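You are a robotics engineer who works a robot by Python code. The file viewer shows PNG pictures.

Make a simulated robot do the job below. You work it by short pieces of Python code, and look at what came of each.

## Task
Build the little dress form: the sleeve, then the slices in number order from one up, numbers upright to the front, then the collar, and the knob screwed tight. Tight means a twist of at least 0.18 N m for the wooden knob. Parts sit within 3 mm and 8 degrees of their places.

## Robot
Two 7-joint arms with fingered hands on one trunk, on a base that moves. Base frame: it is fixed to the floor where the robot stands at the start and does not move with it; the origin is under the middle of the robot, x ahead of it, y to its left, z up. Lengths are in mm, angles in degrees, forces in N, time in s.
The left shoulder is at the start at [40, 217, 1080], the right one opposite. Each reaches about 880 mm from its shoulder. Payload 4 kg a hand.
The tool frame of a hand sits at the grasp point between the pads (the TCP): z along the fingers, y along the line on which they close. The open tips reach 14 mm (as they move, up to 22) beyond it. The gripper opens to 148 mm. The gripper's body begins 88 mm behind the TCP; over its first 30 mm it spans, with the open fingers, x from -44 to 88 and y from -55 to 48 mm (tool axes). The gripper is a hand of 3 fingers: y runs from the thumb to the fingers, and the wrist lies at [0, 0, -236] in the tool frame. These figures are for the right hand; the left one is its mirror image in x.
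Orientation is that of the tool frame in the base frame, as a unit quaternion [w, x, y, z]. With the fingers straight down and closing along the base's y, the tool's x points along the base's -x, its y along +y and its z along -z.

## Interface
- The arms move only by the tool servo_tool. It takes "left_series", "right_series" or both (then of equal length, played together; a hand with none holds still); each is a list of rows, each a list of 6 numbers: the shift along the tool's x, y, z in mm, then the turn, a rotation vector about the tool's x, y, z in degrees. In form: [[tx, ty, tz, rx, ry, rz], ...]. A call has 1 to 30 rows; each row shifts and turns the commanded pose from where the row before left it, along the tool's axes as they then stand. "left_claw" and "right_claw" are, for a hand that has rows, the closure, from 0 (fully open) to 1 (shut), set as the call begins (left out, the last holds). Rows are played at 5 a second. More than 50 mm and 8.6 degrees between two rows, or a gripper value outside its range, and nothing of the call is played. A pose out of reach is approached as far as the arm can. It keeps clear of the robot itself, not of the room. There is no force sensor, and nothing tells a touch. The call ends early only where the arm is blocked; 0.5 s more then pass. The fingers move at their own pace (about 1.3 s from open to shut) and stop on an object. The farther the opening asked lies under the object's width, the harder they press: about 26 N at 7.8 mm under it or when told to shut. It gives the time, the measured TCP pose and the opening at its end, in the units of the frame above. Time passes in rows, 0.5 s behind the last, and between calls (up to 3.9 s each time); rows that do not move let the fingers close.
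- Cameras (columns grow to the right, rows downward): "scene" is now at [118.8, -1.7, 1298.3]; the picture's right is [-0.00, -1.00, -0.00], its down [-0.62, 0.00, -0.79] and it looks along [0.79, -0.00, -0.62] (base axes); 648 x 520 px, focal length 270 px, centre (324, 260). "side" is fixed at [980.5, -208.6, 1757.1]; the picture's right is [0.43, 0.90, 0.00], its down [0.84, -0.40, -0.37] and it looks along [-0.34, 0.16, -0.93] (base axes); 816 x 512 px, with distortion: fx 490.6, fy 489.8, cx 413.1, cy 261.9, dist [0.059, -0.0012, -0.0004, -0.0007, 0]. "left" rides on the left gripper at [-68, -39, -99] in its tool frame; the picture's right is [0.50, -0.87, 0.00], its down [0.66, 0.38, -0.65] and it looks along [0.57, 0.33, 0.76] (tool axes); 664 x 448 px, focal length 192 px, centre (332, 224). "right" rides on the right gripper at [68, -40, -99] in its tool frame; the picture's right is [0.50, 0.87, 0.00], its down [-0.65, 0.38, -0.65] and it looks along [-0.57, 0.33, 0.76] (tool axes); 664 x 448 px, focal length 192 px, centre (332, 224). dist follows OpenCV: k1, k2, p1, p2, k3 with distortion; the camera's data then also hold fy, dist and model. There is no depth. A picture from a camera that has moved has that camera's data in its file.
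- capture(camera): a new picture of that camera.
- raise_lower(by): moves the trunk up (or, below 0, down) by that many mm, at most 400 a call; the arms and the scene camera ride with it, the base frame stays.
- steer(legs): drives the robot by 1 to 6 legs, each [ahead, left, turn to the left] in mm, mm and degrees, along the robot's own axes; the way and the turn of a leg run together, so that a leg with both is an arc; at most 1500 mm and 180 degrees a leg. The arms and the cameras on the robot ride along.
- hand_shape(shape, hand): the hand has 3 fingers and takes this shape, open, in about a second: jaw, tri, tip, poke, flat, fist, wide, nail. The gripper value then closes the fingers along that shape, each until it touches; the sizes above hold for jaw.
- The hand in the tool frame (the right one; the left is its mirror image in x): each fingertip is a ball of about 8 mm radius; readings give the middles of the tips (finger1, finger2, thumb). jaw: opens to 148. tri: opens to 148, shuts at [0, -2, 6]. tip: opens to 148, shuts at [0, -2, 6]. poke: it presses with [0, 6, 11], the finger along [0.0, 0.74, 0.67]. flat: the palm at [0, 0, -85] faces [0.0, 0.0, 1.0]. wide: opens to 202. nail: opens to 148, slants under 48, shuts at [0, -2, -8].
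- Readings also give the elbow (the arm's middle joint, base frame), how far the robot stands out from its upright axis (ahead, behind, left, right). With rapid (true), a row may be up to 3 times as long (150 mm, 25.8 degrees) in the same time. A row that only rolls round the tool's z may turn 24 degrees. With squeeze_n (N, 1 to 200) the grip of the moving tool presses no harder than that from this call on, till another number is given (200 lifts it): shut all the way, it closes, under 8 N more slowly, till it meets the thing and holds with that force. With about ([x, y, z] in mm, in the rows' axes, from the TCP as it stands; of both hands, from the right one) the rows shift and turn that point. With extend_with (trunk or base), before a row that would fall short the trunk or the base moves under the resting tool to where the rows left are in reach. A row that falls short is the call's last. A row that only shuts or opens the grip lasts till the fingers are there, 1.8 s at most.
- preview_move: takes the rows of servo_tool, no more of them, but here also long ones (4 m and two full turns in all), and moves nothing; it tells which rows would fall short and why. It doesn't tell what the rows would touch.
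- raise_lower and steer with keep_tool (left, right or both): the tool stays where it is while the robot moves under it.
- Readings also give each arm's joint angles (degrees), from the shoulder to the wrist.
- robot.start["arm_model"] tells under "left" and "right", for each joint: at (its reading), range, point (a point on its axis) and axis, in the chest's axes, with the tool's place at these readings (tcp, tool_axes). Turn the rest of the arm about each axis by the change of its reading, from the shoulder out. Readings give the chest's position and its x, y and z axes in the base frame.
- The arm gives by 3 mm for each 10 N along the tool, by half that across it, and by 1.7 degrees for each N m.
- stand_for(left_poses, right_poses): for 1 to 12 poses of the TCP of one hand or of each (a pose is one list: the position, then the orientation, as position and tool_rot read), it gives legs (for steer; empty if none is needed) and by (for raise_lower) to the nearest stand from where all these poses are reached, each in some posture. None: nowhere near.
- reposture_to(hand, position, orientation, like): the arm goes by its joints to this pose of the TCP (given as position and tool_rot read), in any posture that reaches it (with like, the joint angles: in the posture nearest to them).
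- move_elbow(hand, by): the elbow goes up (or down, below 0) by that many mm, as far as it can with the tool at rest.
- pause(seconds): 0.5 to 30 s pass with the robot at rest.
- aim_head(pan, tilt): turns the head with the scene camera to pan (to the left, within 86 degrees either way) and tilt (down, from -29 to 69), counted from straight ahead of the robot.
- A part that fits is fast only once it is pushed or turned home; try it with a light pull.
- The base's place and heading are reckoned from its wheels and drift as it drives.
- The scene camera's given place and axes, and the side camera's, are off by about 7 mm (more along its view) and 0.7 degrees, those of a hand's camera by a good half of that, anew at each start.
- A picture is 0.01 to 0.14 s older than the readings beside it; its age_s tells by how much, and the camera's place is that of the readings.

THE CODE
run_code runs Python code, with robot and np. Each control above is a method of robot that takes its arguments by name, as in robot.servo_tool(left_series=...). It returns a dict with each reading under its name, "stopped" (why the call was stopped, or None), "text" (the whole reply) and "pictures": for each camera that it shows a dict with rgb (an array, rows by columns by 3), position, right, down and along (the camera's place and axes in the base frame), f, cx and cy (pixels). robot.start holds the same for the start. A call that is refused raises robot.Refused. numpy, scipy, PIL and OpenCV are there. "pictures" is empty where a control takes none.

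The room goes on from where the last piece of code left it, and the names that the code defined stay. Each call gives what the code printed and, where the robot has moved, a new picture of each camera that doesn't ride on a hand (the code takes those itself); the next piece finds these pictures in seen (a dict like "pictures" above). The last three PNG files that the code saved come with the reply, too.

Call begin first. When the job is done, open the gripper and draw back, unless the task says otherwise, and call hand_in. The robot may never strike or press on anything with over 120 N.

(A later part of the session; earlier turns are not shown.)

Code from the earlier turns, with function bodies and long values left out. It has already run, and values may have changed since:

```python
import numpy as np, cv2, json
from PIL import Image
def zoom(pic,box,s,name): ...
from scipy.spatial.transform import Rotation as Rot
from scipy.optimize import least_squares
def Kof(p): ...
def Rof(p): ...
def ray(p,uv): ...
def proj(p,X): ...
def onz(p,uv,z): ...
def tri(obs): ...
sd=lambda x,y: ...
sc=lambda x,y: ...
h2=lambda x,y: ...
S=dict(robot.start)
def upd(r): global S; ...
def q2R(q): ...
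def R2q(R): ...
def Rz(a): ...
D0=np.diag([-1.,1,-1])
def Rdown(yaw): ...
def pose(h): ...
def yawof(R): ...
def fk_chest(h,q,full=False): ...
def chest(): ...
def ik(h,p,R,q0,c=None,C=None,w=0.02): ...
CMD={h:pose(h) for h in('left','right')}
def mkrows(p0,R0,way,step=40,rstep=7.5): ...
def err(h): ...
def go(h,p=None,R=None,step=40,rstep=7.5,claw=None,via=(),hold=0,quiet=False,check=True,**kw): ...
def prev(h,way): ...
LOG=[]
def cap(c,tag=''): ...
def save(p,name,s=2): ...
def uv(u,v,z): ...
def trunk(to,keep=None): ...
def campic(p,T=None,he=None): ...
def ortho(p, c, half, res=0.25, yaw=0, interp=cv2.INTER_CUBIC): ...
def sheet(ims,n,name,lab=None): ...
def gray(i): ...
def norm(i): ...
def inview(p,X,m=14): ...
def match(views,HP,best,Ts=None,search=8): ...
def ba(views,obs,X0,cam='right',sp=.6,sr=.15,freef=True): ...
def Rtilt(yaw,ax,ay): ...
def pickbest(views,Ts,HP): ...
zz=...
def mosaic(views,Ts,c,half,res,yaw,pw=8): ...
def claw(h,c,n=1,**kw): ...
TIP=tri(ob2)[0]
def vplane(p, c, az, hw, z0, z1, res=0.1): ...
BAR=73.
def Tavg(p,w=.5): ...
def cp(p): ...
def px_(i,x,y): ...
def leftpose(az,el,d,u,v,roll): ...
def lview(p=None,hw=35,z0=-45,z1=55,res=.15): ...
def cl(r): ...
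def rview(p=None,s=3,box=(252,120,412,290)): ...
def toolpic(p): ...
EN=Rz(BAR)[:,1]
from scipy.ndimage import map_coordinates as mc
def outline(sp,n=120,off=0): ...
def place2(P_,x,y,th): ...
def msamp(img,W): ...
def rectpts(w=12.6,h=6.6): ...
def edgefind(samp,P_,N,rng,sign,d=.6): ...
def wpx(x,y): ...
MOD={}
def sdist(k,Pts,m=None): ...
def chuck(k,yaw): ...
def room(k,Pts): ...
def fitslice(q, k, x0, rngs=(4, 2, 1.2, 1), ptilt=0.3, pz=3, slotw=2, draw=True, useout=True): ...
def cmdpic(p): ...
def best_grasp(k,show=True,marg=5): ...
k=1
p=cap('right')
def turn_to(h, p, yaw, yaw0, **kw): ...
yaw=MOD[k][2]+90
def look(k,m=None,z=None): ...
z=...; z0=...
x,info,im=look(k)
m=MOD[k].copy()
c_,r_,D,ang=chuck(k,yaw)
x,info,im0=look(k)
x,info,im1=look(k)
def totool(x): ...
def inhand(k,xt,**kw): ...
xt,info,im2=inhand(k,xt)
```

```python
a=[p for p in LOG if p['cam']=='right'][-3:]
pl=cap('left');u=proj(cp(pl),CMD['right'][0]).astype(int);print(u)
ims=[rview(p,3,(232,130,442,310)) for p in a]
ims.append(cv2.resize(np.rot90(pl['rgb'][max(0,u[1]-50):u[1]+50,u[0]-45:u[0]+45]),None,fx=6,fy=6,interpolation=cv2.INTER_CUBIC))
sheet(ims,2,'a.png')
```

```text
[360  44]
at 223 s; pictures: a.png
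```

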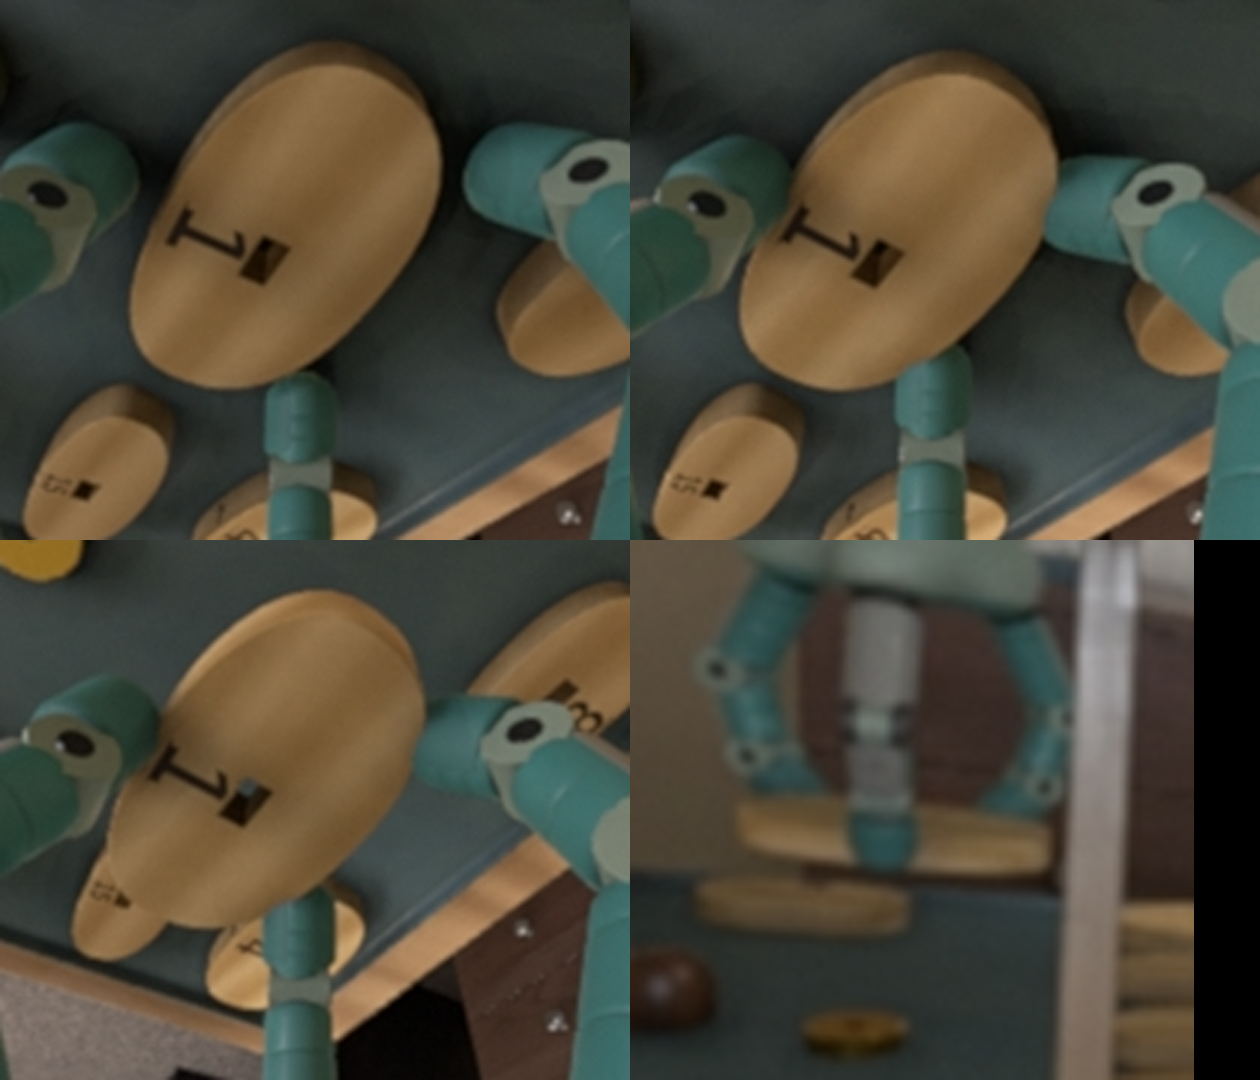

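```python
TH=13.
def Rm(x): return Rot.from_rotvec(np.radians([x[4],x[5],0])).as_matrix()@Rz(x[3]-90)
def fit3(qs,k,x0,rngs=(4,2.5,1.5,1),pri=(10,10,5,10,5,5),slotw=1.5):
    # qs: pictures in one z-up frame. Edges: silhouette (top or bottom rim) and the slot mouth on the face seen
    Po,No=outline(MOD[k][3:],120);Ps,Ns=rectpts();x=np.array(x0,float);x0=x.copy()
    pre=[]
    for q in qs:
        I=cv2.GaussianBlur(q['rgb'].astype(np.float32),(0,0),.5)
        pre.append((I,Rof(q)))
    def pj(i,x,L):
        q=qs[i];c=(L@Rm(x).T+x[:3]-q['position'])@pre[i][1].T;return c[...,:2]/c[...,2:]*q['f']+[q['cx'],q['cy']]
    for rng in rngs:
        E=[]
        for i,q in enumerate(qs):
            o=Rm(x).T@(q['position']-x[:3]);top=o[2]>0
            facing=((o[:2]-Po)*No).sum(1)>0
            zo=np.where(facing==top,-TH,0.)
            P3=np.r_[np.c_[Po,zo],np.c_[Ps,np.full(42,0 if top else -TH)]];N3=np.c_[np.r_[No,Ns],np.zeros(162)]
            T3=np.c_[-N3[:,1],N3[:,0],N3[:,2]]
            u0=pj(i,x,P3);t=pj(i,x,P3+.1*T3)-u0;n=np.c_[t[:,1],-t[:,0]];n/=np.linalg.norm(n,axis=1)[:,None]
            n*=np.sign(((pj(i,x,P3+.1*N3)-u0)*n).sum(1))[:,None]
            s=np.arange(-rng*1.7,rng*1.7+1e-6,.08)
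            def sm(d):
                u=u0[:,None]+(s[None,:,None]+d)*n[:,None]
                return np.stack([mc(pre[i][0][...,c],[u[...,1],u[...,0]],order=1,mode='nearest') for c in range(3)],-1)
            a,b=sm(-.9),sm(.9)
            wood=lambda c:c[...,0]-c[...,2]
            g=np.linalg.norm(a-b,axis=2)*(wood(a)>wood(b)-3)*(wood(sm(-2))>.25*sm(-2)[...,0])
            g[120:]=(b-a)[120:,:,0]*(abs(s)<3.5)
            j=g.argmax(1);gm=g.max(1);e=u0+s[j][:,None]*n
            ob=sm(2.2)[np.arange(162),j]
            ok=(gm>9)&(j>0)&(j<len(s)-1)&~((ob[:,1]>1.35*ob[:,0])&(ob[:,1]>45))&(u0[:,1]>3)&(u0[:,0]<660)
            E.append((P3,n,e,ok))
        w=np.r_[np.ones(120),np.ones(42)*slotw]
        def res(z): return [((pj(i,z,P3)-e)*n).sum(1) for i,(P3,n,e,ok) in enumerate(E)]
        sol=least_squares(lambda z:np.concatenate([(r*w)[e[3]]/(.3*max(1,rng/1.5)) for r,e in zip(res(z),E)]+[(z-x0)/pri]),x,loss='cauchy',f_scale=1.5);x=sol.x
    ims=[];info=''
    for i,(r,(P3,n,e,ok)) in enumerate(zip(res(x),E)):
        inl=ok&(abs(r)<.7);info+=f"[{inl[:120].sum()}/120 {inl[120:].sum()}/42 rms {np.sqrt((r[inl]**2).mean()):.2f}]"
        u=pj(i,x,P3);lo=np.maximum(u.min(0)-10,0).astype(int);hi=(u.max(0)+10).astype(int);sc_=420/(hi-lo).max()
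        im=cv2.resize(qs[i]['rgb'][lo[1]:hi[1],lo[0]:hi[0]],None,fx=sc_,fy=sc_,interpolation=cv2.INTER_CUBIC)
        for a,b in zip((u-lo+.5)*sc_-.5,inl): cv2.circle(im,tuple(int(round(c)) for c in a),1,(0,255,0) if b else (255,0,0),-1)
        ims.append(im)
    return x,info,ims
x1,i1,m1=fit3([toolpic(a[1])],1,[2,-12.3,-3.6,-93.4,0,0]);print(x1,i1)
x2,i2,m2=fit3([toolpic(a[2])],1,x1,rngs=(5,4,2.5,1.5,1));print(x2,i2)
x0_,i0,m0=fit3([toolpic(a[0])],1,[0,-9.3,-4.2,-90,0,0]);print(x0_,i0)
sheet(m0+m1+m2,3,'a.png')
```

```text
[  2.4  -12.15  -4.04 -93.76   1.14  -0.04] [96/120 42/42 rms 0.25]
[  2.45 -12.59  -4.35 -94.31   0.57  -0.04] [91/120 39/42 rms 0.29]
[ -0.14  -9.15  -4.42 -90.06  -0.31  -0.21] [111/120 42/42 rms 0.23]
at 223 s; pictures: a.png
```

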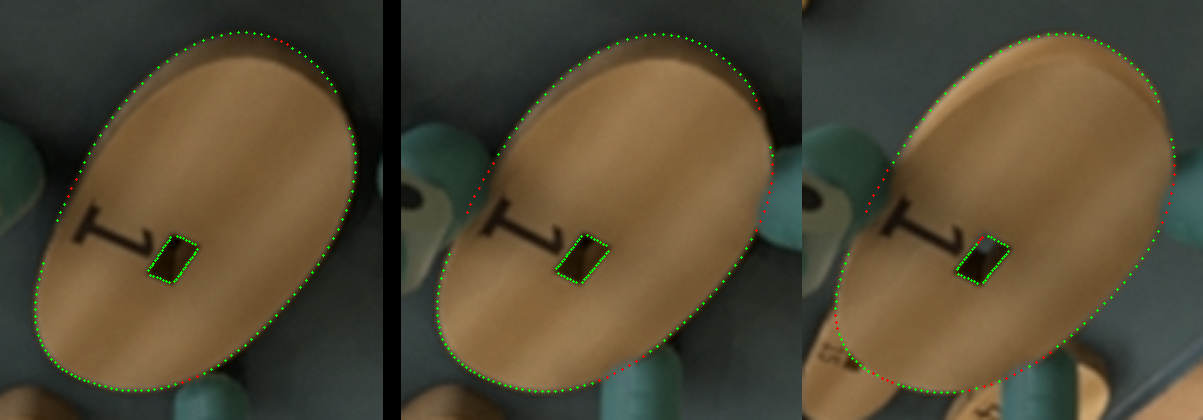

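```python
xt=x2;YAW=163.4
def over(xt,gap,yaw):
    return np.r_[TIP[:2]-(Rz(yaw)@xt[:3])[:2],TIP[2]+gap+TH-xt[2]]
yp=BAR+90-xt[3]
go('right',[630,-200,1000],YAW)
turn_to('right',[650,-20,1125],yp,YAW);YAW=yp
go('right',[*over(xt,0,yp)[:2],1125])
go('right',over(xt,7,yp),step=15,hold=3)
pr=cap('right');pl=cap('left')
xt2,i2,m2=fit3([toolpic(pr)],k,xt,rngs=(2,1.5,1));print(xt,xt2,i2)
sheet([lview(pl,45,-35,45,.12),m2[0]],2,'a.png')
```

```text
right at [ 627.3 -199.4 1002.3] err [-2.7  0.6  2.3] [-0.1   0.13 -0.31] gap 63.1 q [  94   85  -96  130 -125  107  -47] cz 1247.7
right at [ 647.6  -20.2 1124.4] err [-2.4 -0.2 -0.6] [ 0.16 -0.02 -0.3 ] gap 63.1 q [ 111   53  -93  124 -110  115 -118] cz 1248.3
right at [ 697.7  147.2 1125. ] err [-0.7  -0.35  0.  ] [ 0.07 -0.09 -0.3 ] gap 63.1 q [ 107   25  -93   99 -111  112 -115] cz 1247.9
right at [ 696.6  148.8 1078.2] err [-1.8   1.25 -0.52] [ 0.07 -0.09 -0.3 ] gap 63.1 q [ 102   26  -94  102 -114  108 -111] cz 1247.9
[  2.45 -12.59  -4.35 -94.31   0.57  -0.04] [  2.53 -12.57  -4.8  -94.1    1.12  -0.31] [90/120 36/42 rms 0.24]
at 233 s; pictures: scene, side, a.png
```

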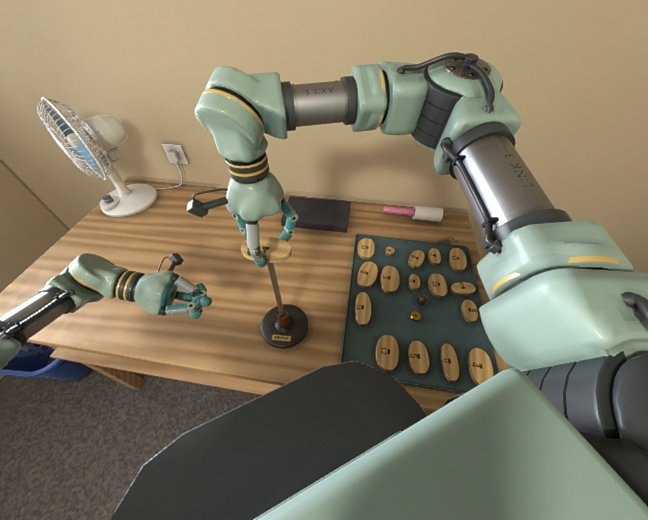

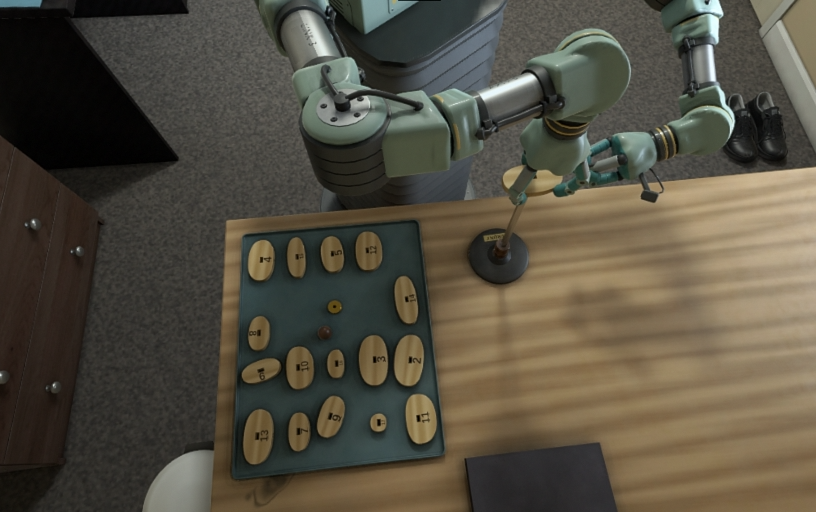

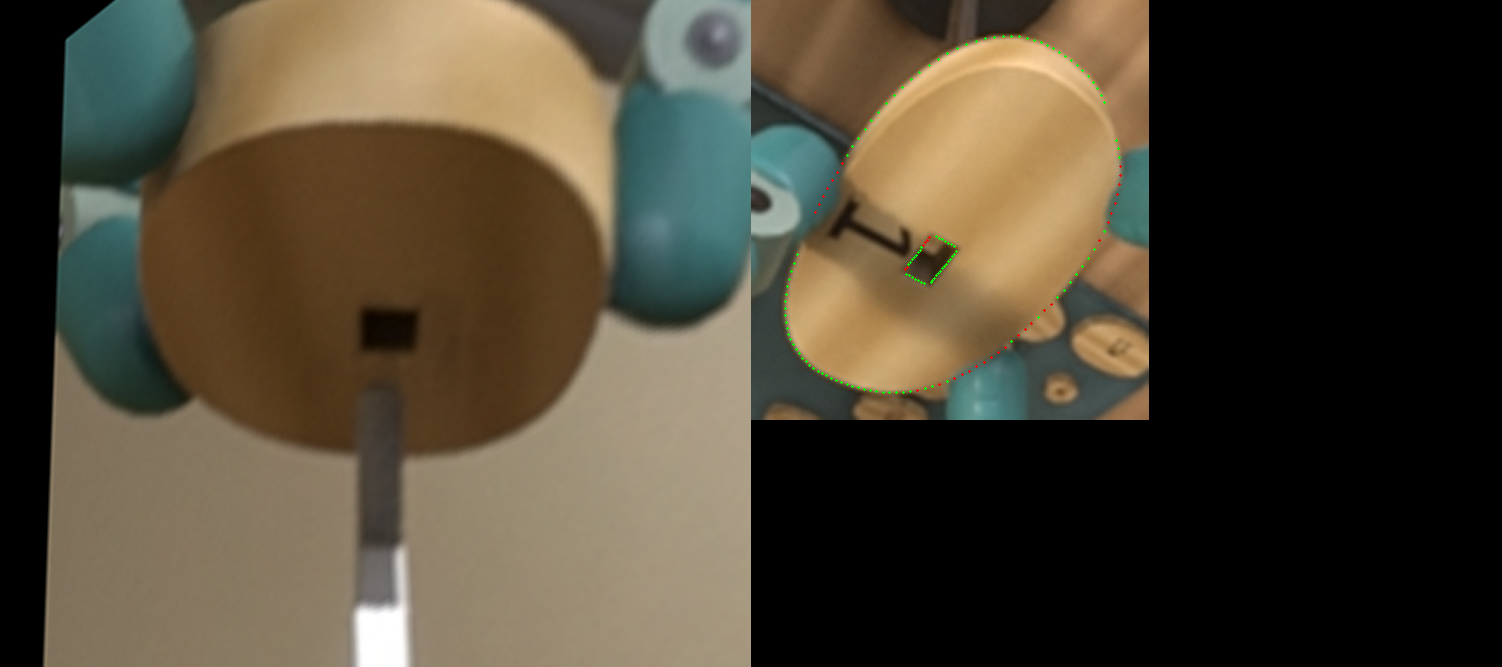

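```python
def boxfit(prof,w,res,lo,hi):
    # centre of a band of width w that stands out (positive) in prof
    xs=(np.arange(len(prof))-(len(prof)-1)/2)*res;f=lambda a:np.interp(a,xs,prof);best=None
    cs=np.arange(lo,hi,.02);d=np.arange(.1,.9,.1)
    sc_=[np.mean(f(c-w/2+d)-f(c-w/2-d)+f(c+w/2-d)-f(c+w/2+d))/2 for c in cs]
    i=int(np.argmax(sc_));return cs[i],sc_[i]
def lmeasure(gap,pl=None,w=6.7):
    pl=pl or cap('left');I=vplane(cp(pl),TIP,BAR+90,14,-32,22,.1).astype(np.float32)
    row=lambda z:int((22-z)*10)
    # stud: rows low enough to be in front of the wall or the slice; grey against warm
    warm=(I[...,0]-I[...,2])/(I[...,0]+10)
    zs=(-9,-3) if gap>0 else (max(gap-9,-19),max(gap-4,-17))
    cs,ss=boxfit(-warm[row(zs[1]):row(zs[0])].mean(0),5.4,.1,-5,5)
    ch=zh=sh=None
    if gap>2:
        R_=cv2.blur(I[...,0],(60,30));R_[:row(gap+6)]=255;R_[row(max(gap-4,1.5)):]=255;R_[:,:50]=255;R_[:,-50:]=255
        y,x_=np.unravel_index(R_.argmin(),R_.shape);zh=22-y*.1
        ch,sh=boxfit(-I[y-12:y+13,:,0].mean(0),w,.1,(x_-140)*.1-1.5,(x_-140)*.1+1.5)
    im=I.astype(np.uint8);cv2.line(im,(int(140+cs*10),row(-3)),(int(140+cs*10),row(-12)),(255,0,0),1)
    if ch is not None: cv2.circle(im,(int(140+ch*10),row(zh)),2,(0,255,0),-1)
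    return cs,ss,ch,zh,sh,im
def centre(gap,w=6.7,tol=.25):
    for it in range(5):
        cs,ss,ch,zh,sh,im=lmeasure(gap,w=w);d=ch-cs;print(f'  stud {cs:.2f} ({ss:.2f}) slot {ch:.2f} z {zh:.1f} ({sh:.0f}) d {d:.2f}')
        if abs(d)<tol: return d,zh,im
        if abs(d)>5 or sh<6 or ss<.04: Image.fromarray(im).save('a.png');raise RuntimeError('bad measure')
        go('right',CMD['right'][0]-EN*d*.9,hold=2,quiet=True)
    return d,zh,im
def down(dz,step,hold=1): go('right',CMD['right'][0]-[0,0,dz],step=step,hold=hold,quiet=True)
def handcheck(k,xt):
    x,i,m=fit3([toolpic(cap('right'))],k,xt,rngs=(2,1.5,1));print('  in hand',x,i,'err',err('right')[0]);return x,m[0]
xt=xt2
d,zh,im=centre(7);ims=[im]
down(zh-3,2,2);d,zh,im=centre(3);ims.append(im)
down(zh+5,1.5);ims.append(lmeasure(-5)[-1]);x,m=handcheck(k,xt)
sheet(ims+[m],4,'a.png')
```

```text
stud 0.30 (0.15) slot 1.66 z 5.6 (37) d 1.36
  stud 0.30 (0.14) slot 0.14 z 5.9 (39) d -0.16
  stud 0.30 (0.14) slot -0.36 z 2.2 (37) d -0.66
  stud 0.30 (0.14) slot 0.24 z 2.3 (38) d -0.06
  in hand [  2.49 -12.57  -4.62 -94.04   1.01  -0.16] [89/120 38/42 rms 0.24] err [-0.4  -0.16 -0.42]
at 239 s; pictures: scene, side, a.png
```

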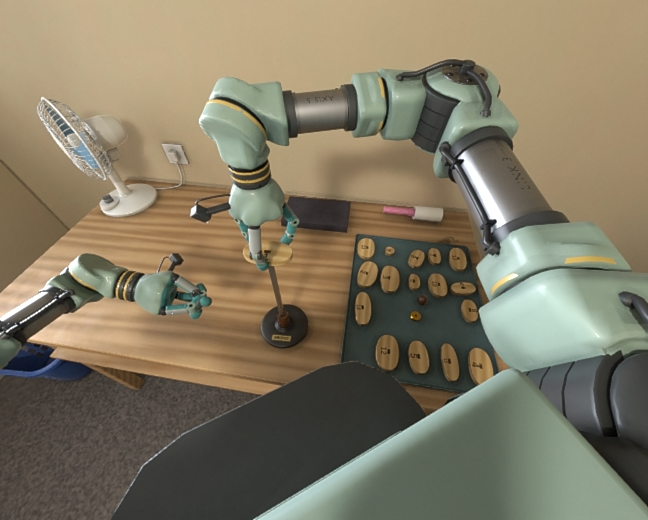

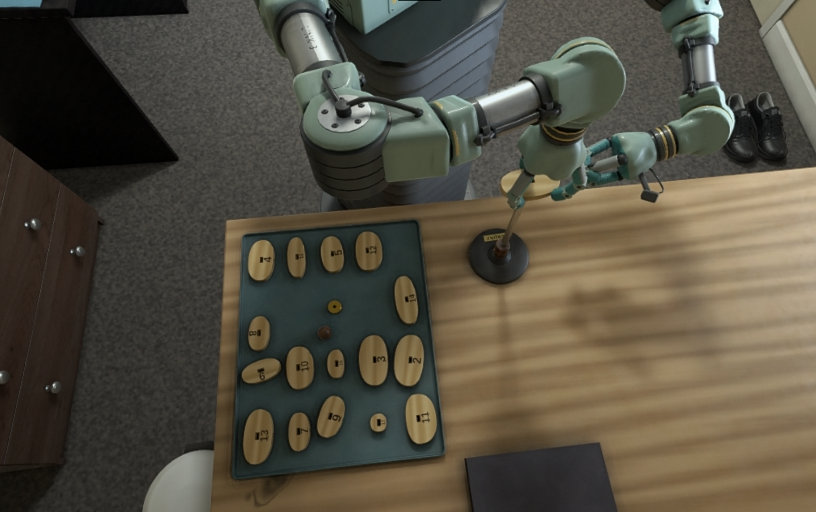

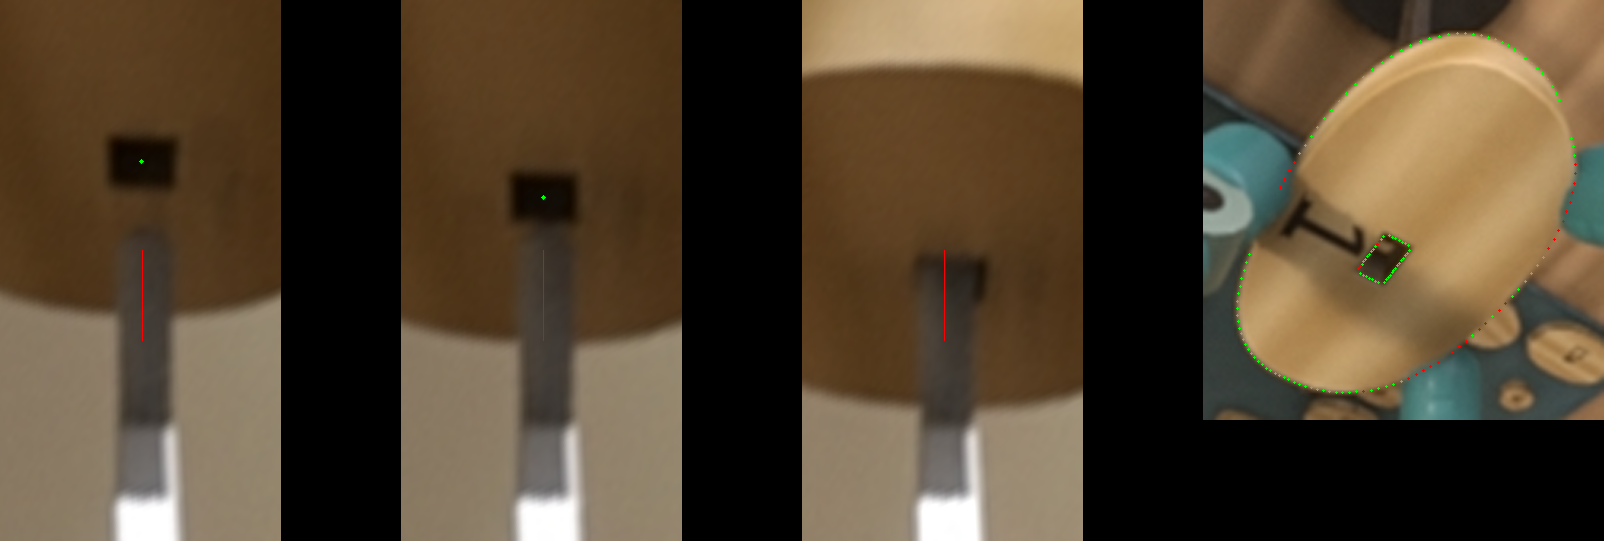

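```python
go('right',CMD['right'][0]-EN*.4-[0,0,12],step=4,hold=1,quiet=True)
ims=[lview(None,35,-55,25,.2)];x,m=handcheck(k,xt)
for dz in (7,7,10):
    down(dz,2);ims.append(lview(None,35,-55,25,.2));x,m=handcheck(k,x)
    if abs(x[2]-xt[2])>1.2 or np.abs(x[4:]-xt[4:]).max()>2.5: print('moved in hand');break
sheet(ims+[m],5,'a.png')
```

```text
in hand [  2.53 -12.7   -4.65 -94.17   1.63  -0.19] [92/120 31/42 rms 0.28] err [-0.98 -0.45  0.88]
  in hand [  2.55 -12.72  -4.86 -94.28   1.75  -0.36] [91/120 23/42 rms 0.27] err [ 0.42  0.15 -0.62]
  in hand [  2.52 -12.7   -4.71 -94.16   1.71  -0.25] [90/120 14/42 rms 0.24] err [-0.48 -0.85  0.28]
  in hand [  2.71 -12.73  -6.09 -94.58   3.1   -1.9 ] [96/120 22/42 rms 0.29] err [ 0.12 -1.15 -1.62]
moved in hand
at 245 s; pictures: scene, side, a.png
```

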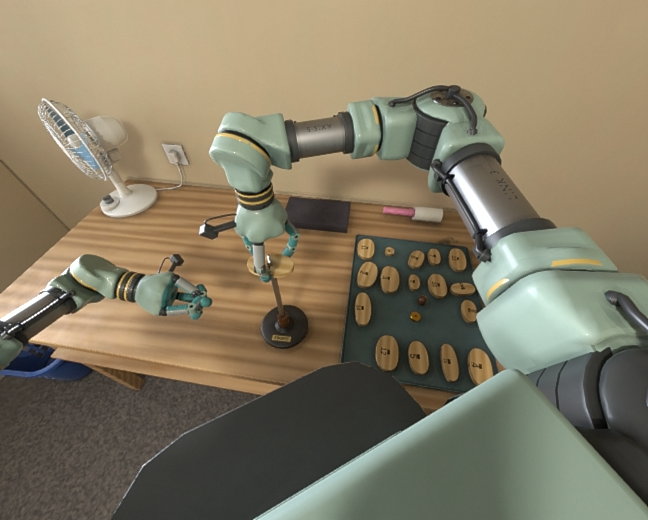

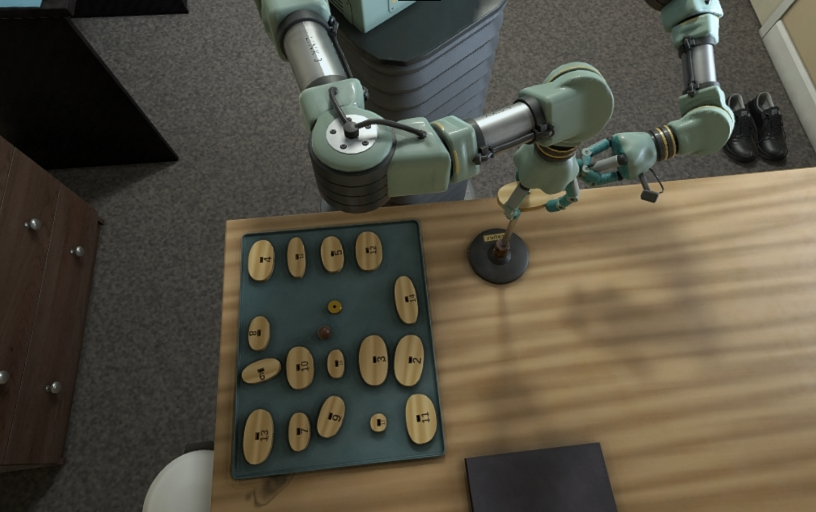

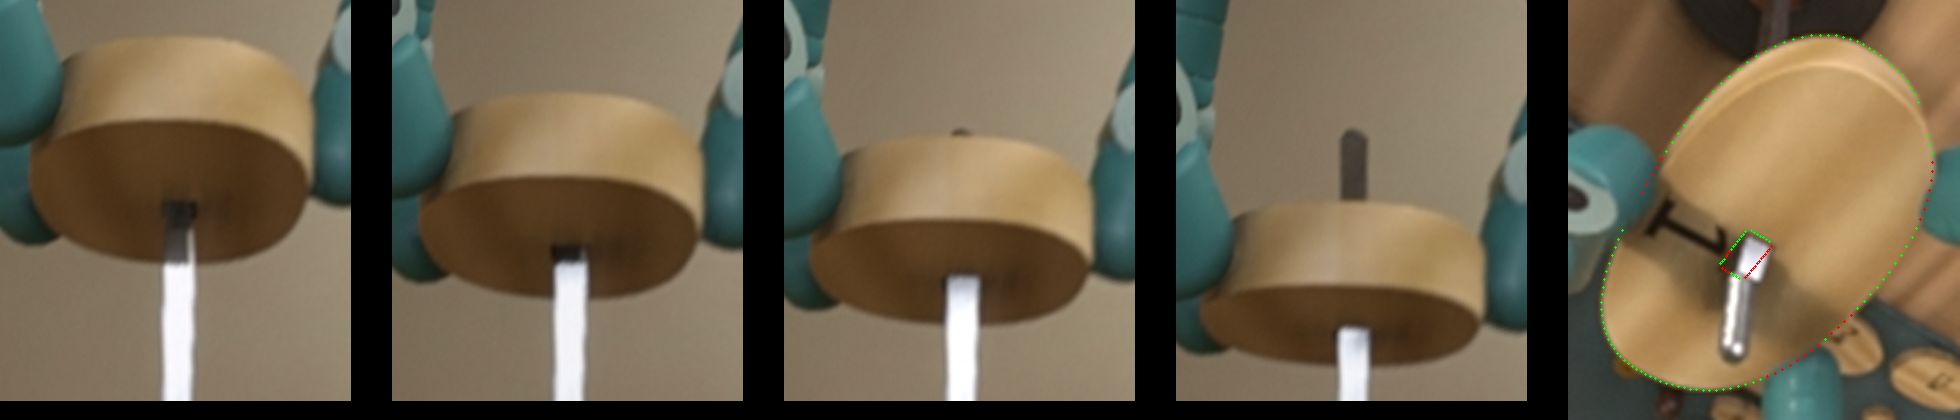

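```python
ZLOW=984
go('right',[*CMD['right'][0][:2],ZLOW],step=6,hold=1)
ims=[lview(None,50,-320,40,.4)]
claw('right',cl(52),5);print(S['right_fingertips'])
ims.append(lview(None,50,-320,40,.4))
go('right',[*CMD['right'][0][:2],1100],step=25,hold=2)
pr=cap('right');ims.append(lview(None,50,-320,40,.4));ims.append(rview(pr,4,(272,60,392,260)))
sheet(ims,4,'a.png')
```

```text
right at [698.4 148.3 983.5] err [-0.98  1.05 -0.5 ] [ 0.07 -0.09 -0.3 ] gap 63.2 q [  91   26  -97  102 -121  100 -106] cz 1250.9
[[45.1, 26.2, 5.5], [-44.8, 25.7, 6.4], [0.7, -52.6, 6.3]]
right at [ 696.6  147.  1098.4] err [-2.78 -0.25 -1.6 ] [ 0.07 -0.09 -0.3 ] gap 88.5 q [ 104   26  -94  101 -112  109 -113] cz 1245.4
at 252 s; pictures: scene, side, a.png
```

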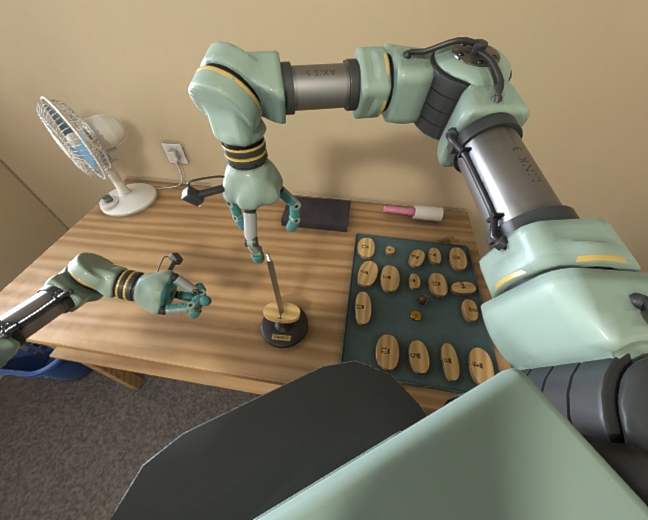

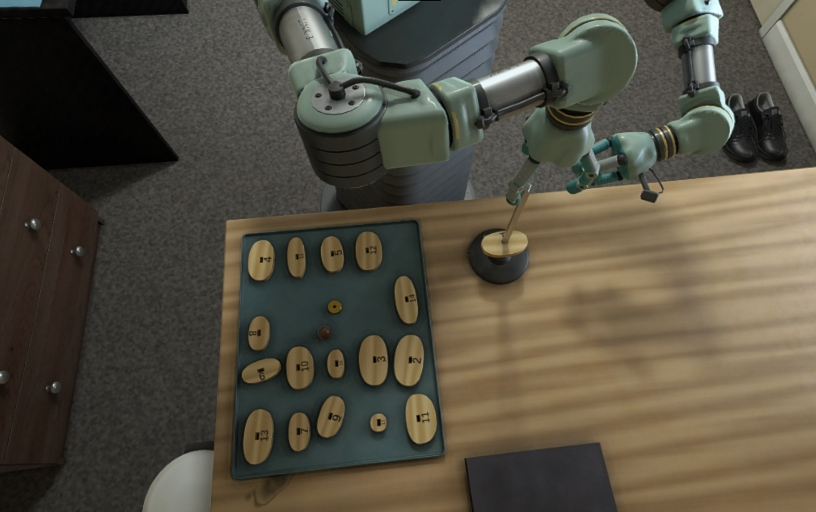

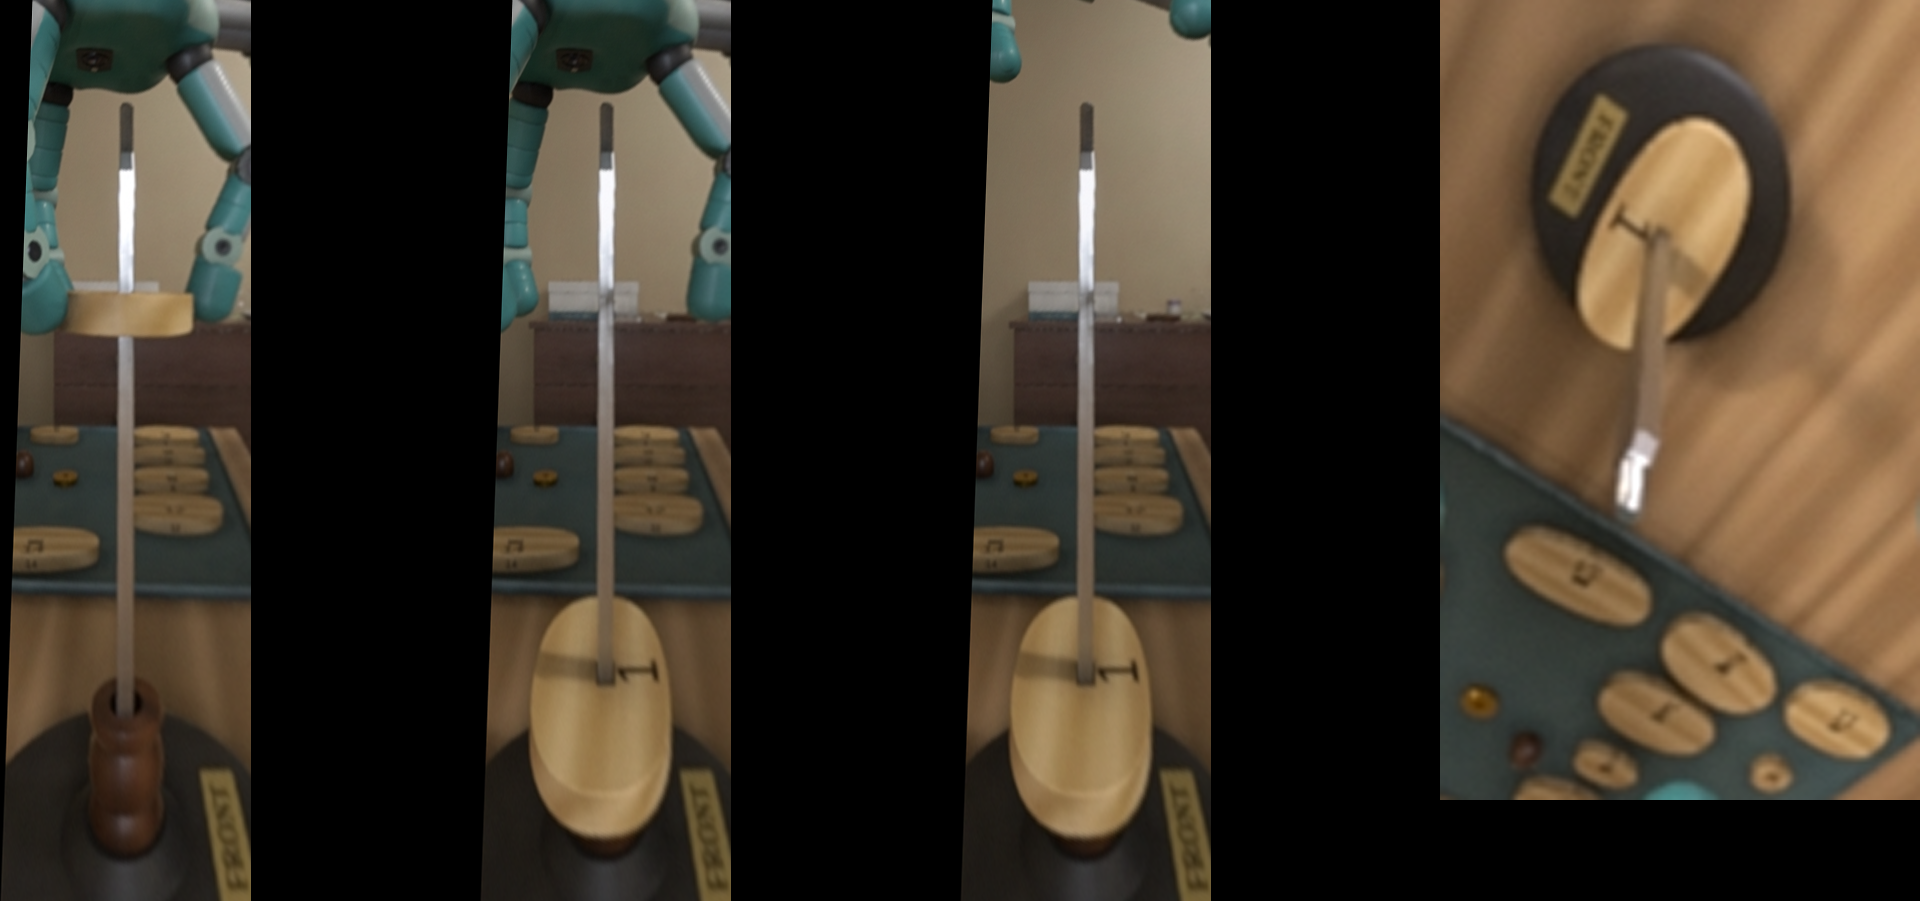

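```python
STACK={}
def stackfit(k,pr=None,z0=None):
    pr=pr or cap('right');z0=z0 or (STACK[k-1][2]+TH if k-1 in STACK else 828)
    x,i,m=fit3([cp(pr)],k,[TIP[0],TIP[1],z0,BAR+90,0,0],rngs=(3,2,1.2,1),pri=(1,1,5,5,1.5,1.5),slotw=0);STACK[k]=x
    print(f'  stack {k}',x,i);return m[0]
m=stackfit(1,pr)
def cur_yaw():
    y=yawof(CMD['right'][1]);return y+360*round((YAW-y)/360)
def look3(k,x0):
    return fit3([cmdpic(cap('right'))],k,x0,rngs=(3,2,1.2,1),pri=(5,5,2,5,.3,.3))
def chuck_at(k,x,yaw):
    m=MOD[k].copy();MOD[k][:3]=[x[0],x[1],x[3]];o=chuck(k,yaw);MOD[k]=m;return o
def hover(k,dl,marg=5,cz=None):
    global YAW,XS,DL,RG
    yaw=MOD[k][2]-90+dl;yaw=(yaw+100)%360-100 if abs(dl)<=180 else yaw
    c_,r_,D,ang=chuck(k,yaw);RG=r_
    if CMD['right'][0][2]>1050:
        y0=cur_yaw();ym=y0+(yaw-y0)*.5
        turn_to('right',[660,-40,1105],ym,y0,quiet=True);YAW=ym
        turn_to('right',[*(c_*.6+np.array([660,-40])*.4),930],yaw,ym,quiet=True,claw=cl(r_+marg));YAW=yaw
    else:
        turn_to('right',[*(c_*.6+np.array([660,-40])*.4),930],yaw,cur_yaw(),quiet=True,claw=cl(r_+marg));YAW=yaw
    if cz: trunk(cz,keep='both')
    go('right',[*c_,800],yaw,via=[([*c_,860],yaw)],step=30,hold=2)
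    x,i,m=look3(k,[*MOD[k][:2],zz,MOD[k][2],0,0]);print('  seen',x,i,'map',MOD[k][:3])
    YAW=yaw=yaw+x[3]-MOD[k][2];c_=chuck_at(k,x,yaw)[0]
    go('right',[*c_,x[2]+19],yaw,step=8,hold=2,quiet=True)
    x,i,m=look3(k,x);print('  seen',x,i);XS=x;DL=dl
    return m[0]
def grab(k,dz=4.4,sq=10,shift=(0,0)):
    global XT
    x=XS;c_=chuck_at(k,x,YAW)[0]+(Rdown(YAW)@[*shift,0])[:2]
    go('right',[*c_,x[2]+dz],step=4,hold=2,quiet=True)
    x,i,m0=look3(k,x);xt=totool(x);print('  down',xt,i,S['right_fingertips'])
    if xt[2]<-dz-1.5: Image.fromarray(m0[0]).save('a.png');raise RuntimeError('hand stands high')
    claw('right',1,5,squeeze_n=sq)
    xt[1]-=2.5
    xt,i,m1=fit3([toolpic(cap('right'))],k,xt,rngs=(6,5,4,2.5,1.5,1),pri=(10,10,2,10,2,2));print('  shut',xt,i,S['right_fingertips'])
    go('right',CMD['right'][0]+[0,0,8],step=4,quiet=True);go('right',CMD['right'][0]+[0,0,22],step=11,hold=1,quiet=True)
    xt,i,m2=fit3([toolpic(cap('right'))],k,xt,rngs=(3,2,1.5,1));print('  lifted',xt,i);XT=xt
    return m0+m1+m2
def carry(k):
    global YAW,XT
    xt=XT;yp=BAR+90-xt[3];yp=(yp+30)%360-30
    p=CMD['right'][0];go('right',[p[0],p[1],860],quiet=True)
    ym=(YAW+yp)/2
    turn_to('right',[*(p[:2]*.4+np.array([650,-60])*.6),1000],ym,YAW,quiet=True)
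    trunk(1250,keep='both')
    turn_to('right',[660,-10,1120],yp,ym,quiet=True);YAW=yp
    go('right',[*over(xt,0,yp)[:2],1120],quiet=True)
    go('right',over(xt,12,yp),step=15,hold=2)
    x,m=handcheck(k,xt)
    if np.abs(x-xt)[:3].max()>2.5 or np.abs(x[4:]).max()>3.5: Image.fromarray(m).save('a.png');raise RuntimeError('slice moved or tilted')
    XT=xt=(x+xt)/2;YAW=yp=yp+((BAR+90-xt[3]-yp+180)%360-180)
    go('right',over(xt,6,yp),yp,step=3,hold=2,quiet=True)
    return m
def thread(k):
    d,zh,im=centre(6,tol=.5);ims=[im]
    down(zh-3,2,2);d,zh,im=centre(3,tol=.35);ims=[im]
    down(zh+5,1.5);ims.append(lmeasure(-5)[-1]);x,m=handcheck(k,XT)
    if x[2]-XT[2]>1.2 or np.abs(x[4:]-XT[4:]).max()>2.5: sheet(ims+[m],3,'a.png');raise RuntimeError('caught at the tip')
    down(12,4,0);down(15,2);x,m=handcheck(k,XT);ims.append(lview(None,35,-55,25,.2))
    if x[2]-XT[2]>1.5: sheet(ims+[m],4,'a.png');raise RuntimeError('caught at the taper')
    return ims
def drop(k,opn=9):
    top=STACK[k-1][2] if k>1 else 815
    top=max(top,STACK[1][2]+TH*(k-2))
    zl=max(ZLOW,top+18.5+1.5)
    go('right',[*CMD['right'][0][:2],zl],step=6,hold=1,quiet=True)
    claw('right',cl(RG+opn),4)
    go('right',[*CMD['right'][0][:2],1105],step=25,hold=2)
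    m=stackfit(k);return [lview(None,50,-290,10,.55),m]
for k in (2,4,6,11,13,14,15):
    o=[a for a in best_grasp(k,marg=4) if a[3]<=176 and a[4]>9];o.sort(key=lambda a:-(min(a[4],15)-.15*a[3]))
    print(k,[tuple(float(b) for b in a) for a in o[:6]])
Image.fromarray(m).save('a.png')
```

```text
stack 1 [686.22 147.78 829.99 163.34   1.01   0.17] [114/120 14/42 rms 0.20]
2 [(-180.0, 44.7, 33.0, 153.0, 11.2, 12.7), (-60.0, 44.7, 33.0, 153.0, 11.2, 12.7), (60.0, 44.7, 33.0, 153.0, 11.2, 12.7), (-177.0, 44.7, 35.0, 158.0, 11.3, 15.2), (-57.0, 44.7, 35.0, 158.0, 11.3, 15.2), (63.0, 44.7, 35.0, 158.0, 11.3, 15.2)]
4 [(-177.0, 41.7, 35.0, 158.0, 12.6, 14.6), (-57.0, 41.7, 35.0, 158.0, 12.6, 14.6), (63.0, 41.7, 35.0, 158.0, 12.6, 14.6), (-180.0, 41.8, 33.0, 153.0, 11.3, 13.5), (-60.0, 41.8, 33.0, 153.0, 11.3, 13.5), (60.0, 41.8, 33.0, 153.0, 11.3, 13.5)]
6 [(-66.0, 34.4, 37.0, 164.0, 15.9, 19.6), (54.0, 34.4, 37.0, 164.0, 15.9, 19.6), (174.0, 34.4, 37.0, 164.0, 15.9, 19.6), (-69.0, 34.2, 38.0, 167.0, 16.0, 18.5), (51.0, 34.2, 38.0, 167.0, 16.0, 18.5), (171.0, 34.2, 38.0, 167.0, 16.0, 18.5)]
11 []
13 [(-177.0, 42.0, 39.0, 162.0, 15.3, 17.4), (-57.0, 42.0, 39.0, 162.0, 15.3, 17.4), (63.0, 42.0, 39.0, 162.0, 15.3, 17.4), (-180.0, 42.0, 37.0, 157.0, 13.3, 15.6), (-60.0, 42.0, 37.0, 157.0, 13.3, 15.6), (60.0, 42.0, 37.0, 157.0, 13.3, 15.6)]
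14 [(-123.0, 38.8, 48.0, 171.0, 15.4, 17.5), (-3.0, 38.8, 48.0, 171.0, 15.4, 17.5), (117.0, 38.8, 48.0, 171.0, 15.4, 17.5), (-120.0, 39.0, 46.0, 166.0, 13.7, 15.9), (0.0, 39.0, 46.0, 166.0, 13.7, 15.9), (120.0, 39.0, 46.0, 166.0, 13.7, 15.9)]
15 [(-180.0, 33.7, 46.0, 166.0, 36.1, 39.5), (-60.0, 33.7, 46.0, 166.0, 36.1, 39.5), (60.0, 33.7, 46.0, 166.0, 36.1, 39.5), (-120.0, 34.1, 48.0, 168.0, 33.8, 37.3), (0.0, 34.1, 48.0, 168.0, 33.8, 37.3), (120.0, 34.1, 48.0, 168.0, 33.8, 37.3)]
at 252 s; pictures: a.png
```

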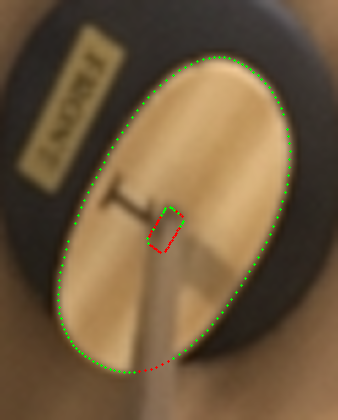

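```python
k=2;m=hover(k,181,marg=4);ims=grab(k);sheet([m]+ims,4,'a.png')
```

```text
right at [ 810.1 -137.9  800.1] err [ 0.66 -1.27  0.1 ] [-0.22  0.06  0.03] gap 81.3 q [  65   52  -88   77 -125   82  -42] cz 1245.9
  seen [ 810.24 -126.18  761.1    56.56   -1.42    3.37] [87/120 41/42 rms 0.26] map [ 813.94 -127.03   59.9 ]
  seen [ 810.34 -126.3   761.     56.58   -1.81    3.47] [85/120 38/42 rms 0.24]
  down [  0.16  -9.64  -6.69 -90.53   2.42  -1.59] [78/120 41/42 rms 0.27] [[41.9, 25.2, 5.8], [-41.9, 24.7, 6.8], [-0.5, -48.9, 5.6]]
Traceback (most recent call last):
  File "code44", line 2, in <module>
    k=2;m=hover(k,181,marg=4);ims=grab(k);sheet([m]+ims,4,'a.png')
                                  ~~~~^^^
  File "code43", line 36, in grab
    if xt[2]<-dz-1.5: Image.fromarray(m0[0]).save('a.png');raise RuntimeError('hand stands high')
                                                           ^^^^^^^^^^^^^^^^^^^^^^^^^^^^^^^^^^^^^^
RuntimeError: hand stands high
at 263 s; pictures: scene, side, a.png
```

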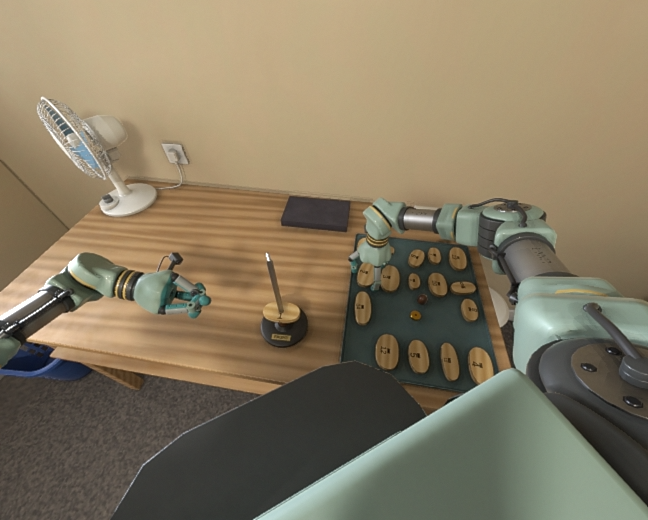

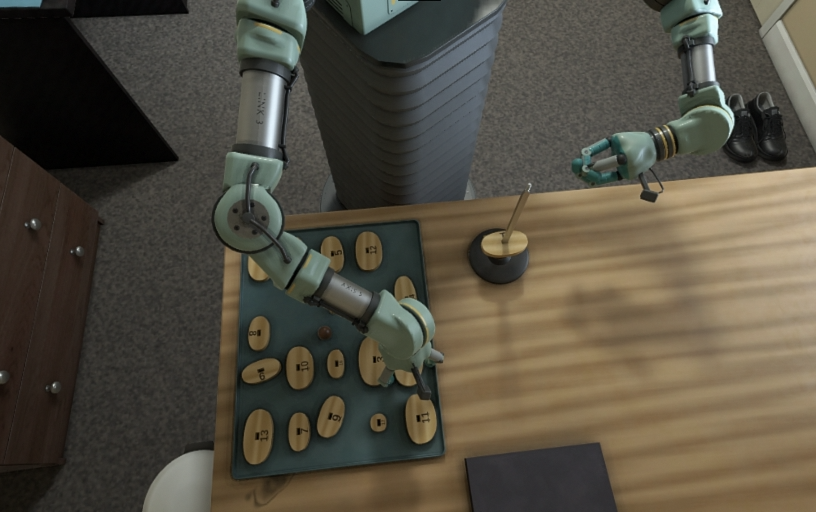

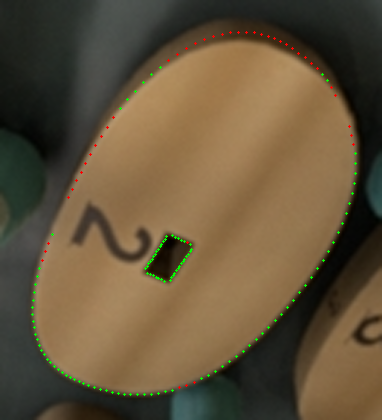

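```python
go('right',[*CMD['right'][0][:2],784],step=6,hold=2)
def fit3(qs,k,x0,rngs=(4,2.5,1.5,1),pri=(10,10,5,10,5,5),slotw=1.5,wl=.25):
    Po,No=outline(MOD[k][3:],120);Ps,Ns=rectpts();x=np.array(x0,float);x0=x.copy();pri=np.array(pri,float)
    pre=[(cv2.GaussianBlur(q['rgb'].astype(np.float32),(0,0),.5),Rof(q)) for q in qs]
    def pj(i,x,L):
        q=qs[i];c=(L@Rm(x).T+x[:3]-q['position'])@pre[i][1].T;return c[...,:2]/c[...,2:]*q['f']+[q['cx'],q['cy']]
    for rng in rngs:
        E=[]
        for i,q in enumerate(qs):
            o=Rm(x).T@(q['position']-x[:3]);top=o[2]>0
            facing=((o[:2]-Po)*No).sum(1)>0
            zo=np.where(facing==top,-TH,0.)
            P3=np.r_[np.c_[Po,zo],np.c_[Ps,np.full(42,0 if top else -TH)],np.c_[Po,np.full(120,0 if top else -TH)]];N3=np.c_[np.r_[No,Ns,No],np.zeros(282)]
            T3=np.c_[-N3[:,1],N3[:,0],N3[:,2]]
            u0=pj(i,x,P3);t=pj(i,x,P3+.1*T3)-u0;n=np.c_[t[:,1],-t[:,0]];n/=np.linalg.norm(n,axis=1)[:,None]
            n*=np.sign(((pj(i,x,P3+.1*N3)-u0)*n).sum(1))[:,None]
            sep=((u0[:120]-u0[162:])*n[:120]).sum(1)
            s=np.arange(-rng*1.7,rng*1.7+1e-6,.08)
            def sm(d):
                u=u0[:,None]+(s[None,:,None]+d)*n[:,None]
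                return np.stack([mc(pre[i][0][...,c],[u[...,1],u[...,0]],order=1,mode='nearest') for c in range(3)],-1)
            a,b=sm(-.9),sm(.9);a2,b2=sm(-2.2),sm(2.2)
            ch=lambda c:(c[...,0]-c[...,2])/(c[...,0]+15)
            lum=np.abs(np.log((a[...,0]+15)/(b[...,0]+15)))
            # a true silhouette has wood inside and a colour step; plain light steps count little
            g=np.linalg.norm(a-b,axis=2)/(a2[...,0]+b2[...,0]+30)*(wl+np.clip(ch(a2)-ch(b2),0,.3)*10)*(ch(a2)>.22)*100
            g[120:162]=((b-a)[120:162,:,0]*(abs(s)<3.5))/4
            g[162:]=lum[162:]*30*(abs(s)<np.minimum(sep/2-.5,2.5)[:,None])*(sep>4)[:,None]*(rng<=2)
            j=g.argmax(1);gm=g.max(1);e=u0+s[j][:,None]*n
            ob=b2[np.arange(282),j]
            ok=(gm>1.5)&(j>0)&(j<len(s)-1)&~((ob[:,1]>1.35*ob[:,0])&(ob[:,1]>45))&(u0[:,1]>3)&(u0[:,0]<660)
            E.append((P3,n,e,ok))
        w=np.r_[np.ones(120),np.ones(42)*slotw,np.ones(120)]
        def res(z): return [((pj(i,z,P3)-e)*n).sum(1) for i,(P3,n,e,ok) in enumerate(E)]
        def rob(r): return np.sign(r)*1.5*np.sqrt(np.log1p((r/1.5)**2))
        x=least_squares(lambda z:np.concatenate([rob((r*w)[e[3]]/(.3*max(1,rng/1.2)**1.5)) for r,e in zip(res(z),E)]+[(z-x0)/pri*3]),x).x
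    ims=[];info='';global NINL
    for i,(r,(P3,n,e,ok)) in enumerate(zip(res(x),E)):
        inl=ok&(abs(r)<.8);NINL=inl[:120].sum();info+=f"[{inl[:120].sum()}/120 {inl[120:162].sum()}/42 +{inl[162:].sum()} rms {np.sqrt((r[inl]**2).mean()):.2f}]"
        u=pj(i,x,P3);lo=np.maximum(u.min(0)-10,0).astype(int);hi=(u.max(0)+10).astype(int);sc_=340/(hi-lo).max()
        im=cv2.resize(qs[i]['rgb'][lo[1]:hi[1],lo[0]:hi[0]],None,fx=sc_,fy=sc_,interpolation=cv2.INTER_CUBIC)
        for jj,(a,b) in enumerate(zip((u-lo+.5)*sc_-.5,inl)):
            if jj<162 or b: cv2.circle(im,tuple(int(round(c)) for c in a),1,(0,255,0) if b else (255,0,0),-1)
        ims.append(im)
    return x,info,ims
def look3(k,x0):
    x,i,m=fit3([cmdpic(cap('right'))],k,[*x0[:4],0,0],rngs=(4,3,2,1.2,1),pri=(10,10,1.5,10,.2,.2))
    if abs(x[2]-zz)>2.3 or NINL<75 or np.abs(x[4:]).max()>1:
        print(x,i);Image.fromarray(m[0]).save('a.png');raise RuntimeError('doubtful fit')
    return x,i,m
rs=[p for p in LOG if p['cam']=='right'];ims=[]
for p in rs[-3:]:
    x,i,m=fit3([cmdpic(p)],2,[*MOD[2][:2],zz,MOD[2][2],0,0],rngs=(4,3,2,1.2,1),pri=(10,10,1.5,10,.2,.2));print(x,i);ims+=m
for p in rs[-13:-4]:
    x,i,m=fit3([toolpic(p)],1,[2.4,-12.4,-4.3,-94,0,0],rngs=(3,2,1.5,1));print(p['cmd'][0][2].round(),x,i);ims+=m
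sheet(ims,4,'a.png')
```

```text
right at [ 803.6 -137.3  782. ] err [-1.68 -1.69 -2.  ] [-0.08  0.14 -0.08] gap 81.2 q [  63   51  -88   77 -126   80  -37] cz 1246.5
[ 813.22 -126.65  765.64   59.28    0.      0.1 ] [119/120 42/42 +15 rms 0.25]
[ 813.58 -126.96  765.5    59.53   -0.      0.06] [116/120 42/42 +20 rms 0.27]
[ 813.13 -127.89  762.32   59.61   -0.01    0.06] [105/120 42/42 +23 rms 0.24]
769.0 [ -0.32  -9.21  -4.32 -90.16   0.03  -0.29] [113/120 42/42 +26 rms 0.27]
769.0 [  2.27 -12.16  -4.04 -93.74   1.48  -0.31] [98/120 42/42 +26 rms 0.27]
829.0 [  2.52 -12.6   -4.26 -94.32   0.38   0.41] [88/120 40/42 +17 rms 0.31]
1079.0 [  2.54 -12.45  -4.58 -94.23  -0.2    0.18] [85/120 36/42 +8 rms 0.32]
1069.0 [  2.56 -12.5   -4.54 -94.11   0.13   0.07] [86/120 36/42 +1 rms 0.27]
1057.0 [  2.49 -12.41  -4.07 -94.12  -0.82   0.75] [83/120 28/42 +17 rms 0.39]
1050.0 [  2.39 -12.52  -3.56 -94.    -0.79   1.19] [82/120 11/42 +19 rms 0.35]
1043.0 [  2.21 -12.65  -2.7  -93.36  -0.51   1.76] [81/120 11/42 +22 rms 0.36]
1033.0 [  2.65 -12.7   -5.93 -94.59   2.52  -1.76] [86/120 25/42 +9 rms 0.33]
at 265 s; pictures: scene, side, a.png
```

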